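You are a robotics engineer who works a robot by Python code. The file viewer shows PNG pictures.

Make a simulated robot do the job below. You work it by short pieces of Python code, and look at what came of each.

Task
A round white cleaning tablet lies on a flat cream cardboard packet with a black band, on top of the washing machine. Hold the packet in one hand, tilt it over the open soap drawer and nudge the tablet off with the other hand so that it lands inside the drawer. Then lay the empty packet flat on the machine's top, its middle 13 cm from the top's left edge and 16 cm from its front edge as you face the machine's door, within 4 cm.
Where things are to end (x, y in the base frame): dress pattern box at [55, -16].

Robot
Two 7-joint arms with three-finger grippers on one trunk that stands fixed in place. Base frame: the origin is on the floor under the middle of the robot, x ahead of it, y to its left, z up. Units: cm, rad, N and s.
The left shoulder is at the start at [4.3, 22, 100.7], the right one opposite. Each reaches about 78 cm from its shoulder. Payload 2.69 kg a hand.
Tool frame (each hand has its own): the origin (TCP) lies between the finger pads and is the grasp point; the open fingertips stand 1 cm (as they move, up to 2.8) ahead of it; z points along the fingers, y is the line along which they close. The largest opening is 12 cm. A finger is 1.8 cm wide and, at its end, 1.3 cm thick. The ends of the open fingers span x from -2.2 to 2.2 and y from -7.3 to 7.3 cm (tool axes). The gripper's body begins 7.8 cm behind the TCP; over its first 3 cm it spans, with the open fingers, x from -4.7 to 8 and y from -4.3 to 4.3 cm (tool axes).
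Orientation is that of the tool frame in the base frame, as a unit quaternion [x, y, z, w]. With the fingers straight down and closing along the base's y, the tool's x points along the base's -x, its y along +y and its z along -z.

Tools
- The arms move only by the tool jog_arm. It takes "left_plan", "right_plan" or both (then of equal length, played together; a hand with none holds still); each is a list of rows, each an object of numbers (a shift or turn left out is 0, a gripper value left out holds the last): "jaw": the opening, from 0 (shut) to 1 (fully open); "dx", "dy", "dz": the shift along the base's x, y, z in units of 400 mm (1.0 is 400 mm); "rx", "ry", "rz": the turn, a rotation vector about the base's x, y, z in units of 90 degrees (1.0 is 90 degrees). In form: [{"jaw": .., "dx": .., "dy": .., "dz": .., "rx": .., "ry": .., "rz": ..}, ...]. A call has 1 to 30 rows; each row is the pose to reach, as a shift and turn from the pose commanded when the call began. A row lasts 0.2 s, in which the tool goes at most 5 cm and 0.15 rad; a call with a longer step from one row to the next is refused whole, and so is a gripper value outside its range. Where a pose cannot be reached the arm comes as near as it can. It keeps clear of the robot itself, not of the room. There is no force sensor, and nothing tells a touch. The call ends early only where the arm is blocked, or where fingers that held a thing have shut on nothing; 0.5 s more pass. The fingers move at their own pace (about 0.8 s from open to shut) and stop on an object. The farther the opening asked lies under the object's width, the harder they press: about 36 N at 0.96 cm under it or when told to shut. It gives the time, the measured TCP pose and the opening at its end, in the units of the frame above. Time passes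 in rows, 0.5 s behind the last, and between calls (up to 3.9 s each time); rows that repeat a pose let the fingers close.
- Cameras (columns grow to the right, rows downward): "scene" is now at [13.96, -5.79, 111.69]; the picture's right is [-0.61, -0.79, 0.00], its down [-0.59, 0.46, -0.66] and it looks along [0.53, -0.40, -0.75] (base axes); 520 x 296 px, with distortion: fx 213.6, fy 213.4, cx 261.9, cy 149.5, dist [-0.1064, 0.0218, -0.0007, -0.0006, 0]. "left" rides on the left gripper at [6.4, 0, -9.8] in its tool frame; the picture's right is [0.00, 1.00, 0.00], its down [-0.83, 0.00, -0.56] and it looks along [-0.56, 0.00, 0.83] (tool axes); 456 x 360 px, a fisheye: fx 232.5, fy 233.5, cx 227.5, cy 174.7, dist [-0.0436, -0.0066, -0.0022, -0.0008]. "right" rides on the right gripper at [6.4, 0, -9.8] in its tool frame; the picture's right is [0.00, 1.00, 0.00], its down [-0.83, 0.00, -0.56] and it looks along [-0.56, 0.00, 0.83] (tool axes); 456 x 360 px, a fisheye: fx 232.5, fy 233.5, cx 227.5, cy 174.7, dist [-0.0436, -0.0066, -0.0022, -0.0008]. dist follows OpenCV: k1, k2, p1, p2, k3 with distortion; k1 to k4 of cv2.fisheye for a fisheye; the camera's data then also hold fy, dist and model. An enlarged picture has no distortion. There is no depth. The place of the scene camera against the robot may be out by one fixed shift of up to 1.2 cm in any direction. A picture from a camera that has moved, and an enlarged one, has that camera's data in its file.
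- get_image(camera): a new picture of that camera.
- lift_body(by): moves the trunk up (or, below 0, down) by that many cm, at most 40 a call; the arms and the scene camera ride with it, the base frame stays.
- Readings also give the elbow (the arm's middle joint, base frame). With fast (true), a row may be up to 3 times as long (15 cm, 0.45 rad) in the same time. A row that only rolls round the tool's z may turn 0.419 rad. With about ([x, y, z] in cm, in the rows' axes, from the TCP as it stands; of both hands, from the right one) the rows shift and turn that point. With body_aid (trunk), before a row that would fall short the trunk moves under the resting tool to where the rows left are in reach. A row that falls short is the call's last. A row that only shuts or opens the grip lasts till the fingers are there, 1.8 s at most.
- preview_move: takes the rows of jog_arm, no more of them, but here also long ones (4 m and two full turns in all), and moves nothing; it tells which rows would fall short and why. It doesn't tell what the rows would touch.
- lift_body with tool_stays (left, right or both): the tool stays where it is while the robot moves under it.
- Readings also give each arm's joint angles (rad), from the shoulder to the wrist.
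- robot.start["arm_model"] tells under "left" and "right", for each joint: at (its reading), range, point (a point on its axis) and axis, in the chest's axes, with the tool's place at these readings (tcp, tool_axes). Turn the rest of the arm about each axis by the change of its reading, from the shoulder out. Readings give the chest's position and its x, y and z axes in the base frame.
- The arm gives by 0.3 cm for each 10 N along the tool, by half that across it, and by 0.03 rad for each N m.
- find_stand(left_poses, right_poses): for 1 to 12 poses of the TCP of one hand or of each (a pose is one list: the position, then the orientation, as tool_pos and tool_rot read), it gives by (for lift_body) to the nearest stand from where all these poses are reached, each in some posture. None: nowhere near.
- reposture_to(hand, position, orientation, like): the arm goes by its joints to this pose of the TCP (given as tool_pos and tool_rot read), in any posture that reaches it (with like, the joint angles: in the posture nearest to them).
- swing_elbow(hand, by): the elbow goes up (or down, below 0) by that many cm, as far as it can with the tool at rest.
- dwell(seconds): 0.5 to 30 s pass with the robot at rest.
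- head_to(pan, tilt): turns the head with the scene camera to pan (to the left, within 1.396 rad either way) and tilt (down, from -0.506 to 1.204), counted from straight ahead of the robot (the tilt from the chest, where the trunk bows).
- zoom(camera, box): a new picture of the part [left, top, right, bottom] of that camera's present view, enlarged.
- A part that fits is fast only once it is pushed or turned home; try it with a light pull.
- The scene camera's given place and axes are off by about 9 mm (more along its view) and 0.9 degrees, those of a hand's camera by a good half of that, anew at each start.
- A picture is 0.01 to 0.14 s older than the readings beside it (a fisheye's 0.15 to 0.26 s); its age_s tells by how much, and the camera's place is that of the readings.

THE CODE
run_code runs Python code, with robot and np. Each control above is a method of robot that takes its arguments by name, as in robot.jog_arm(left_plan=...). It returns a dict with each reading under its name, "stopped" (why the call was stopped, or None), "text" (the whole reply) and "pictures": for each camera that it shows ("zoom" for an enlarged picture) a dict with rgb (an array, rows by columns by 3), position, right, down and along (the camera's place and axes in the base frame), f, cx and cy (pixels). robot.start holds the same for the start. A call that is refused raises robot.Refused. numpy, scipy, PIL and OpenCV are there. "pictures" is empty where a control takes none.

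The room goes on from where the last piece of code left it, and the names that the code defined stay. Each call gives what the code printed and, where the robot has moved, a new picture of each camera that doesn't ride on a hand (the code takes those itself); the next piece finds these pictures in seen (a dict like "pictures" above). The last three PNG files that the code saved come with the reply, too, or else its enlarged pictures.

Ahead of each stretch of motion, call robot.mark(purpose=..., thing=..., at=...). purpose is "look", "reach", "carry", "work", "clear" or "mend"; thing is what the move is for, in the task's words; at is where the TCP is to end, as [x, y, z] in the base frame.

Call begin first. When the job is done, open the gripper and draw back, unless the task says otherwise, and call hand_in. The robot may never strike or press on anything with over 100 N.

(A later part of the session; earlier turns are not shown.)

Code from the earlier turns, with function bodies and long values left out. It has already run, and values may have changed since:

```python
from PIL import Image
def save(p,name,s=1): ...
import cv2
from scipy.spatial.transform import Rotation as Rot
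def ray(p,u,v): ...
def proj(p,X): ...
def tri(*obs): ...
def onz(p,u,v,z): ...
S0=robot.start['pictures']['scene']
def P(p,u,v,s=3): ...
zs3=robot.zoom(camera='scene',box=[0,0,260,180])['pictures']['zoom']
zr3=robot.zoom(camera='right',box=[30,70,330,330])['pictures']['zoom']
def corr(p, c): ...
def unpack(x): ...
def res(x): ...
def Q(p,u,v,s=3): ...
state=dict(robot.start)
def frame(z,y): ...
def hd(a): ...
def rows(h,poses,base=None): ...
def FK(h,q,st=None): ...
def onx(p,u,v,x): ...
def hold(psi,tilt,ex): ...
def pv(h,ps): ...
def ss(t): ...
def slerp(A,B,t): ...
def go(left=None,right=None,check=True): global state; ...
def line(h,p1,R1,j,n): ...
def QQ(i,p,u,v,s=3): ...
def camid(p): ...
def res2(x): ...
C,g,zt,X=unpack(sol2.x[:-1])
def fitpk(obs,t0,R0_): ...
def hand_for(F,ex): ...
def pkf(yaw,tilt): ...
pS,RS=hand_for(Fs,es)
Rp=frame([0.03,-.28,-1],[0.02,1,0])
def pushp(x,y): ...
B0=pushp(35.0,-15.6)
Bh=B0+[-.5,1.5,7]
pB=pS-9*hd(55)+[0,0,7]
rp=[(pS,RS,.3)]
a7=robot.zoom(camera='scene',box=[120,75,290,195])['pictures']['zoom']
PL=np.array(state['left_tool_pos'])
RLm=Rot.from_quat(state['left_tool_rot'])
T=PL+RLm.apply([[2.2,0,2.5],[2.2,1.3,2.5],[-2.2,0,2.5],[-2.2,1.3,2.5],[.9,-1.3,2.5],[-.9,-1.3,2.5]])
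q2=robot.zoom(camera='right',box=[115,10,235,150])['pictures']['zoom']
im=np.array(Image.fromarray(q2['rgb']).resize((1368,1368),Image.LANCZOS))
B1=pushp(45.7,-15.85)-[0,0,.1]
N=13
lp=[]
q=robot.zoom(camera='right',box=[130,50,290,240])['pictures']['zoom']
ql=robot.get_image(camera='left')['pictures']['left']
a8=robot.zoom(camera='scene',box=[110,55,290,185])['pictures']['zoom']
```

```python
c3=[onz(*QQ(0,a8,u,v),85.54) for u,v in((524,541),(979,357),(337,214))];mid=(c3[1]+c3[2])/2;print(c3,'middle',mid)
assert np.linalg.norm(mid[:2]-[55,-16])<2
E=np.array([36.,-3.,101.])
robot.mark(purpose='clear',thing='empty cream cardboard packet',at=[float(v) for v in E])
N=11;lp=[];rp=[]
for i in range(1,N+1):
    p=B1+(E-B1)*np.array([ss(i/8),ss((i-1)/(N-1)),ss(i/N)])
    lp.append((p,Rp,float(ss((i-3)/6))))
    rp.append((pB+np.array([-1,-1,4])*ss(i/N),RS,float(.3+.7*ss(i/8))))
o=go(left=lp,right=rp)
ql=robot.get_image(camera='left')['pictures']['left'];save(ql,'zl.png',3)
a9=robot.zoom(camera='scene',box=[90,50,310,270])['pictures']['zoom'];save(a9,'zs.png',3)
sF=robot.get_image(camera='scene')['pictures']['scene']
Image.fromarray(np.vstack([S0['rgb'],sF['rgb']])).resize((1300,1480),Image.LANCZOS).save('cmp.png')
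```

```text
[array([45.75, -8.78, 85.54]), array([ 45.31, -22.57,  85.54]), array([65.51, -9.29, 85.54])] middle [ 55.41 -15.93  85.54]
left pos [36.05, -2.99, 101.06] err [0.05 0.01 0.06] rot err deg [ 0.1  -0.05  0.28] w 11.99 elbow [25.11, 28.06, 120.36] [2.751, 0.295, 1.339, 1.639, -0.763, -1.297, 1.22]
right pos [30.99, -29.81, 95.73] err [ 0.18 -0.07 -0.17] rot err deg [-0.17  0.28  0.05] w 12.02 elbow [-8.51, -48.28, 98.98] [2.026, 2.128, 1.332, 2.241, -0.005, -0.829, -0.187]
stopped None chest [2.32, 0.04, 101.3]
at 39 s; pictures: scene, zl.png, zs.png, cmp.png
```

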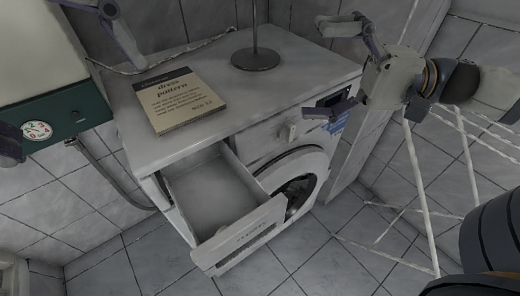

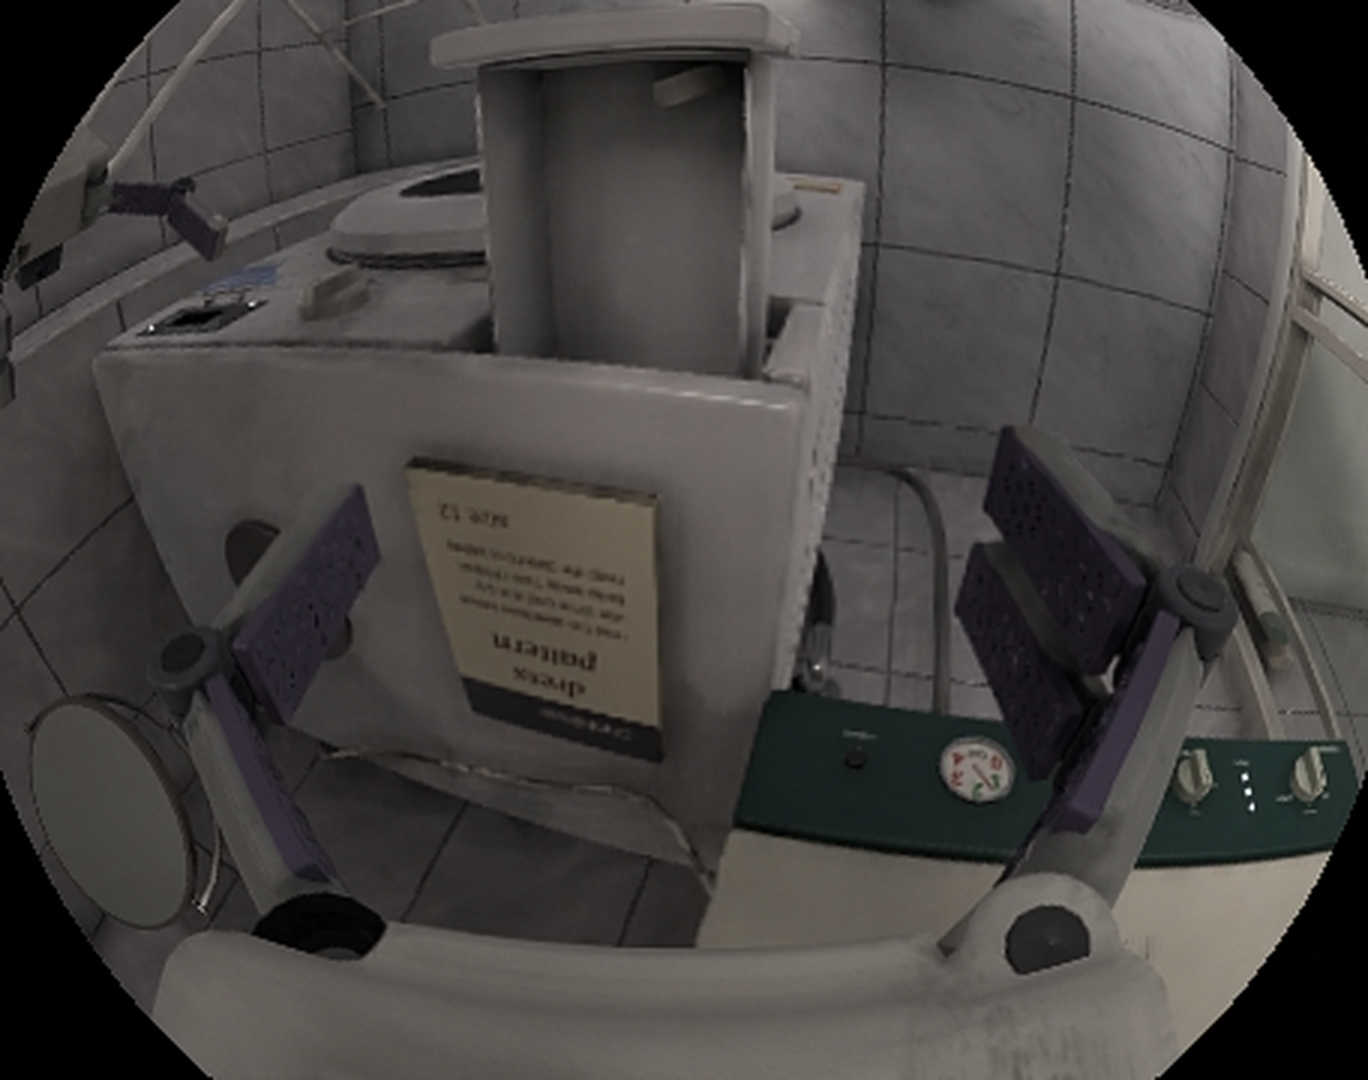

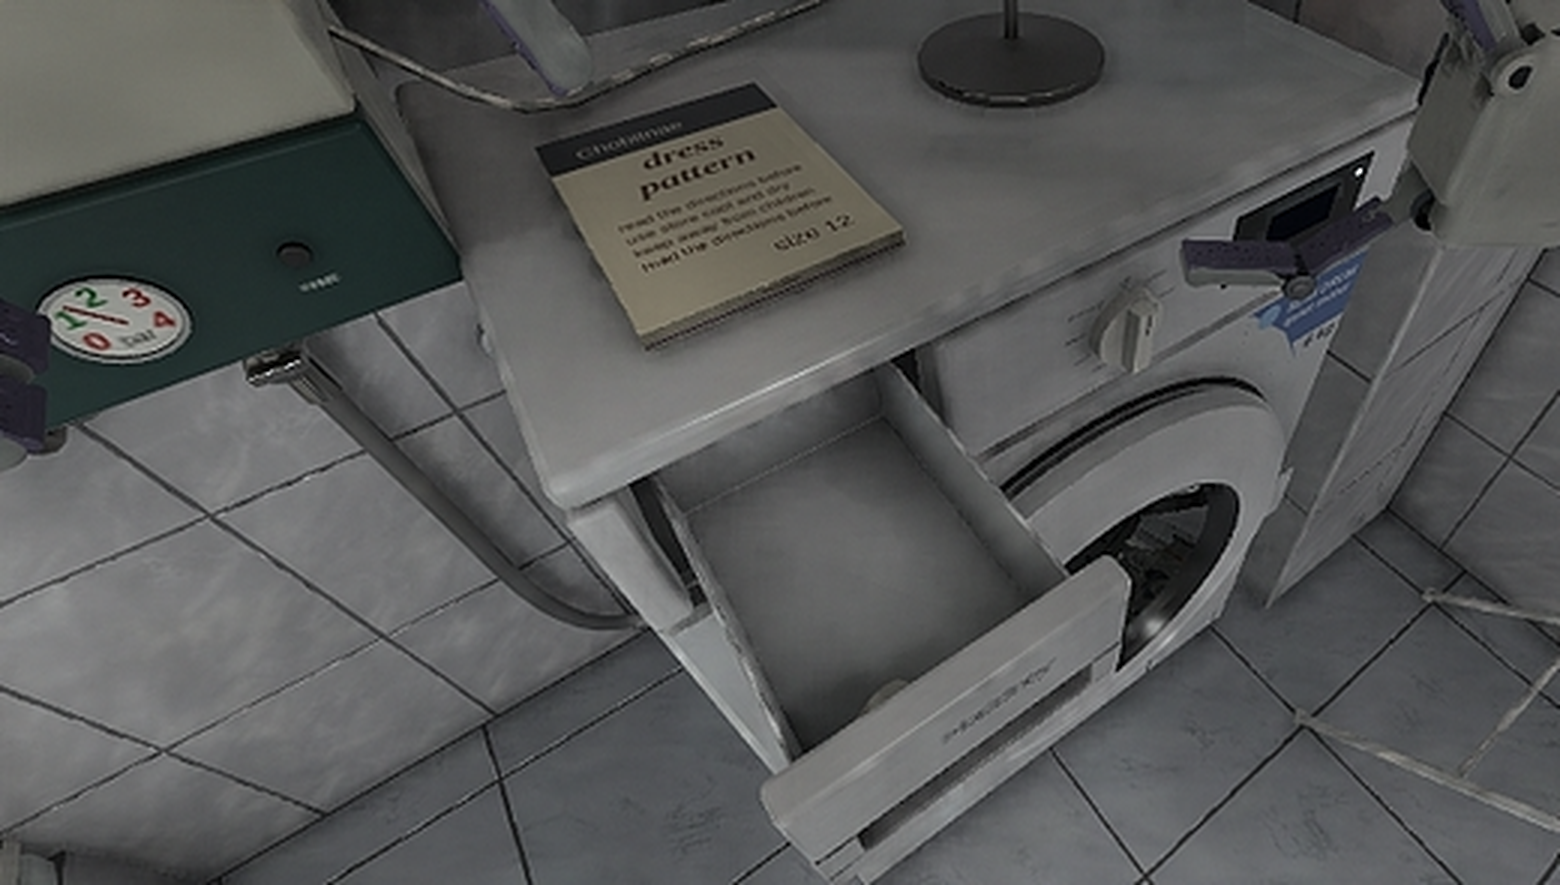

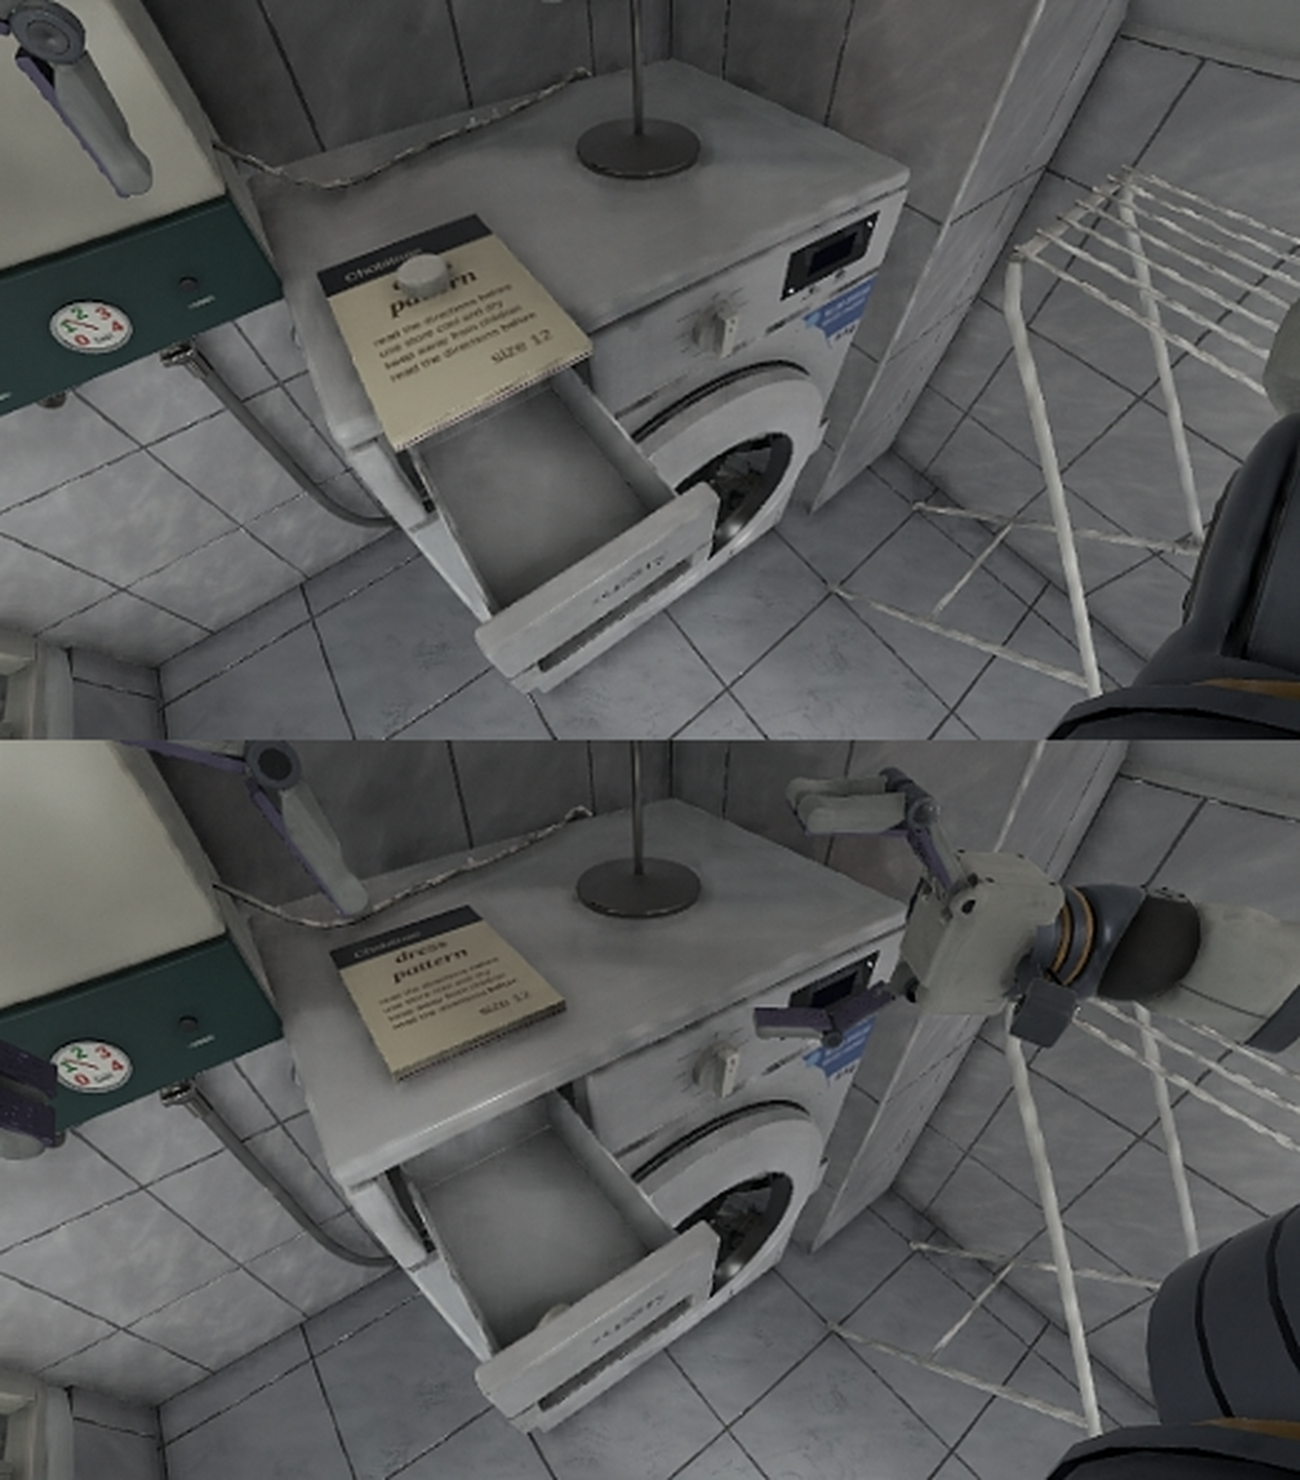

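Request:
hand_in()

```text
Handed in.
```

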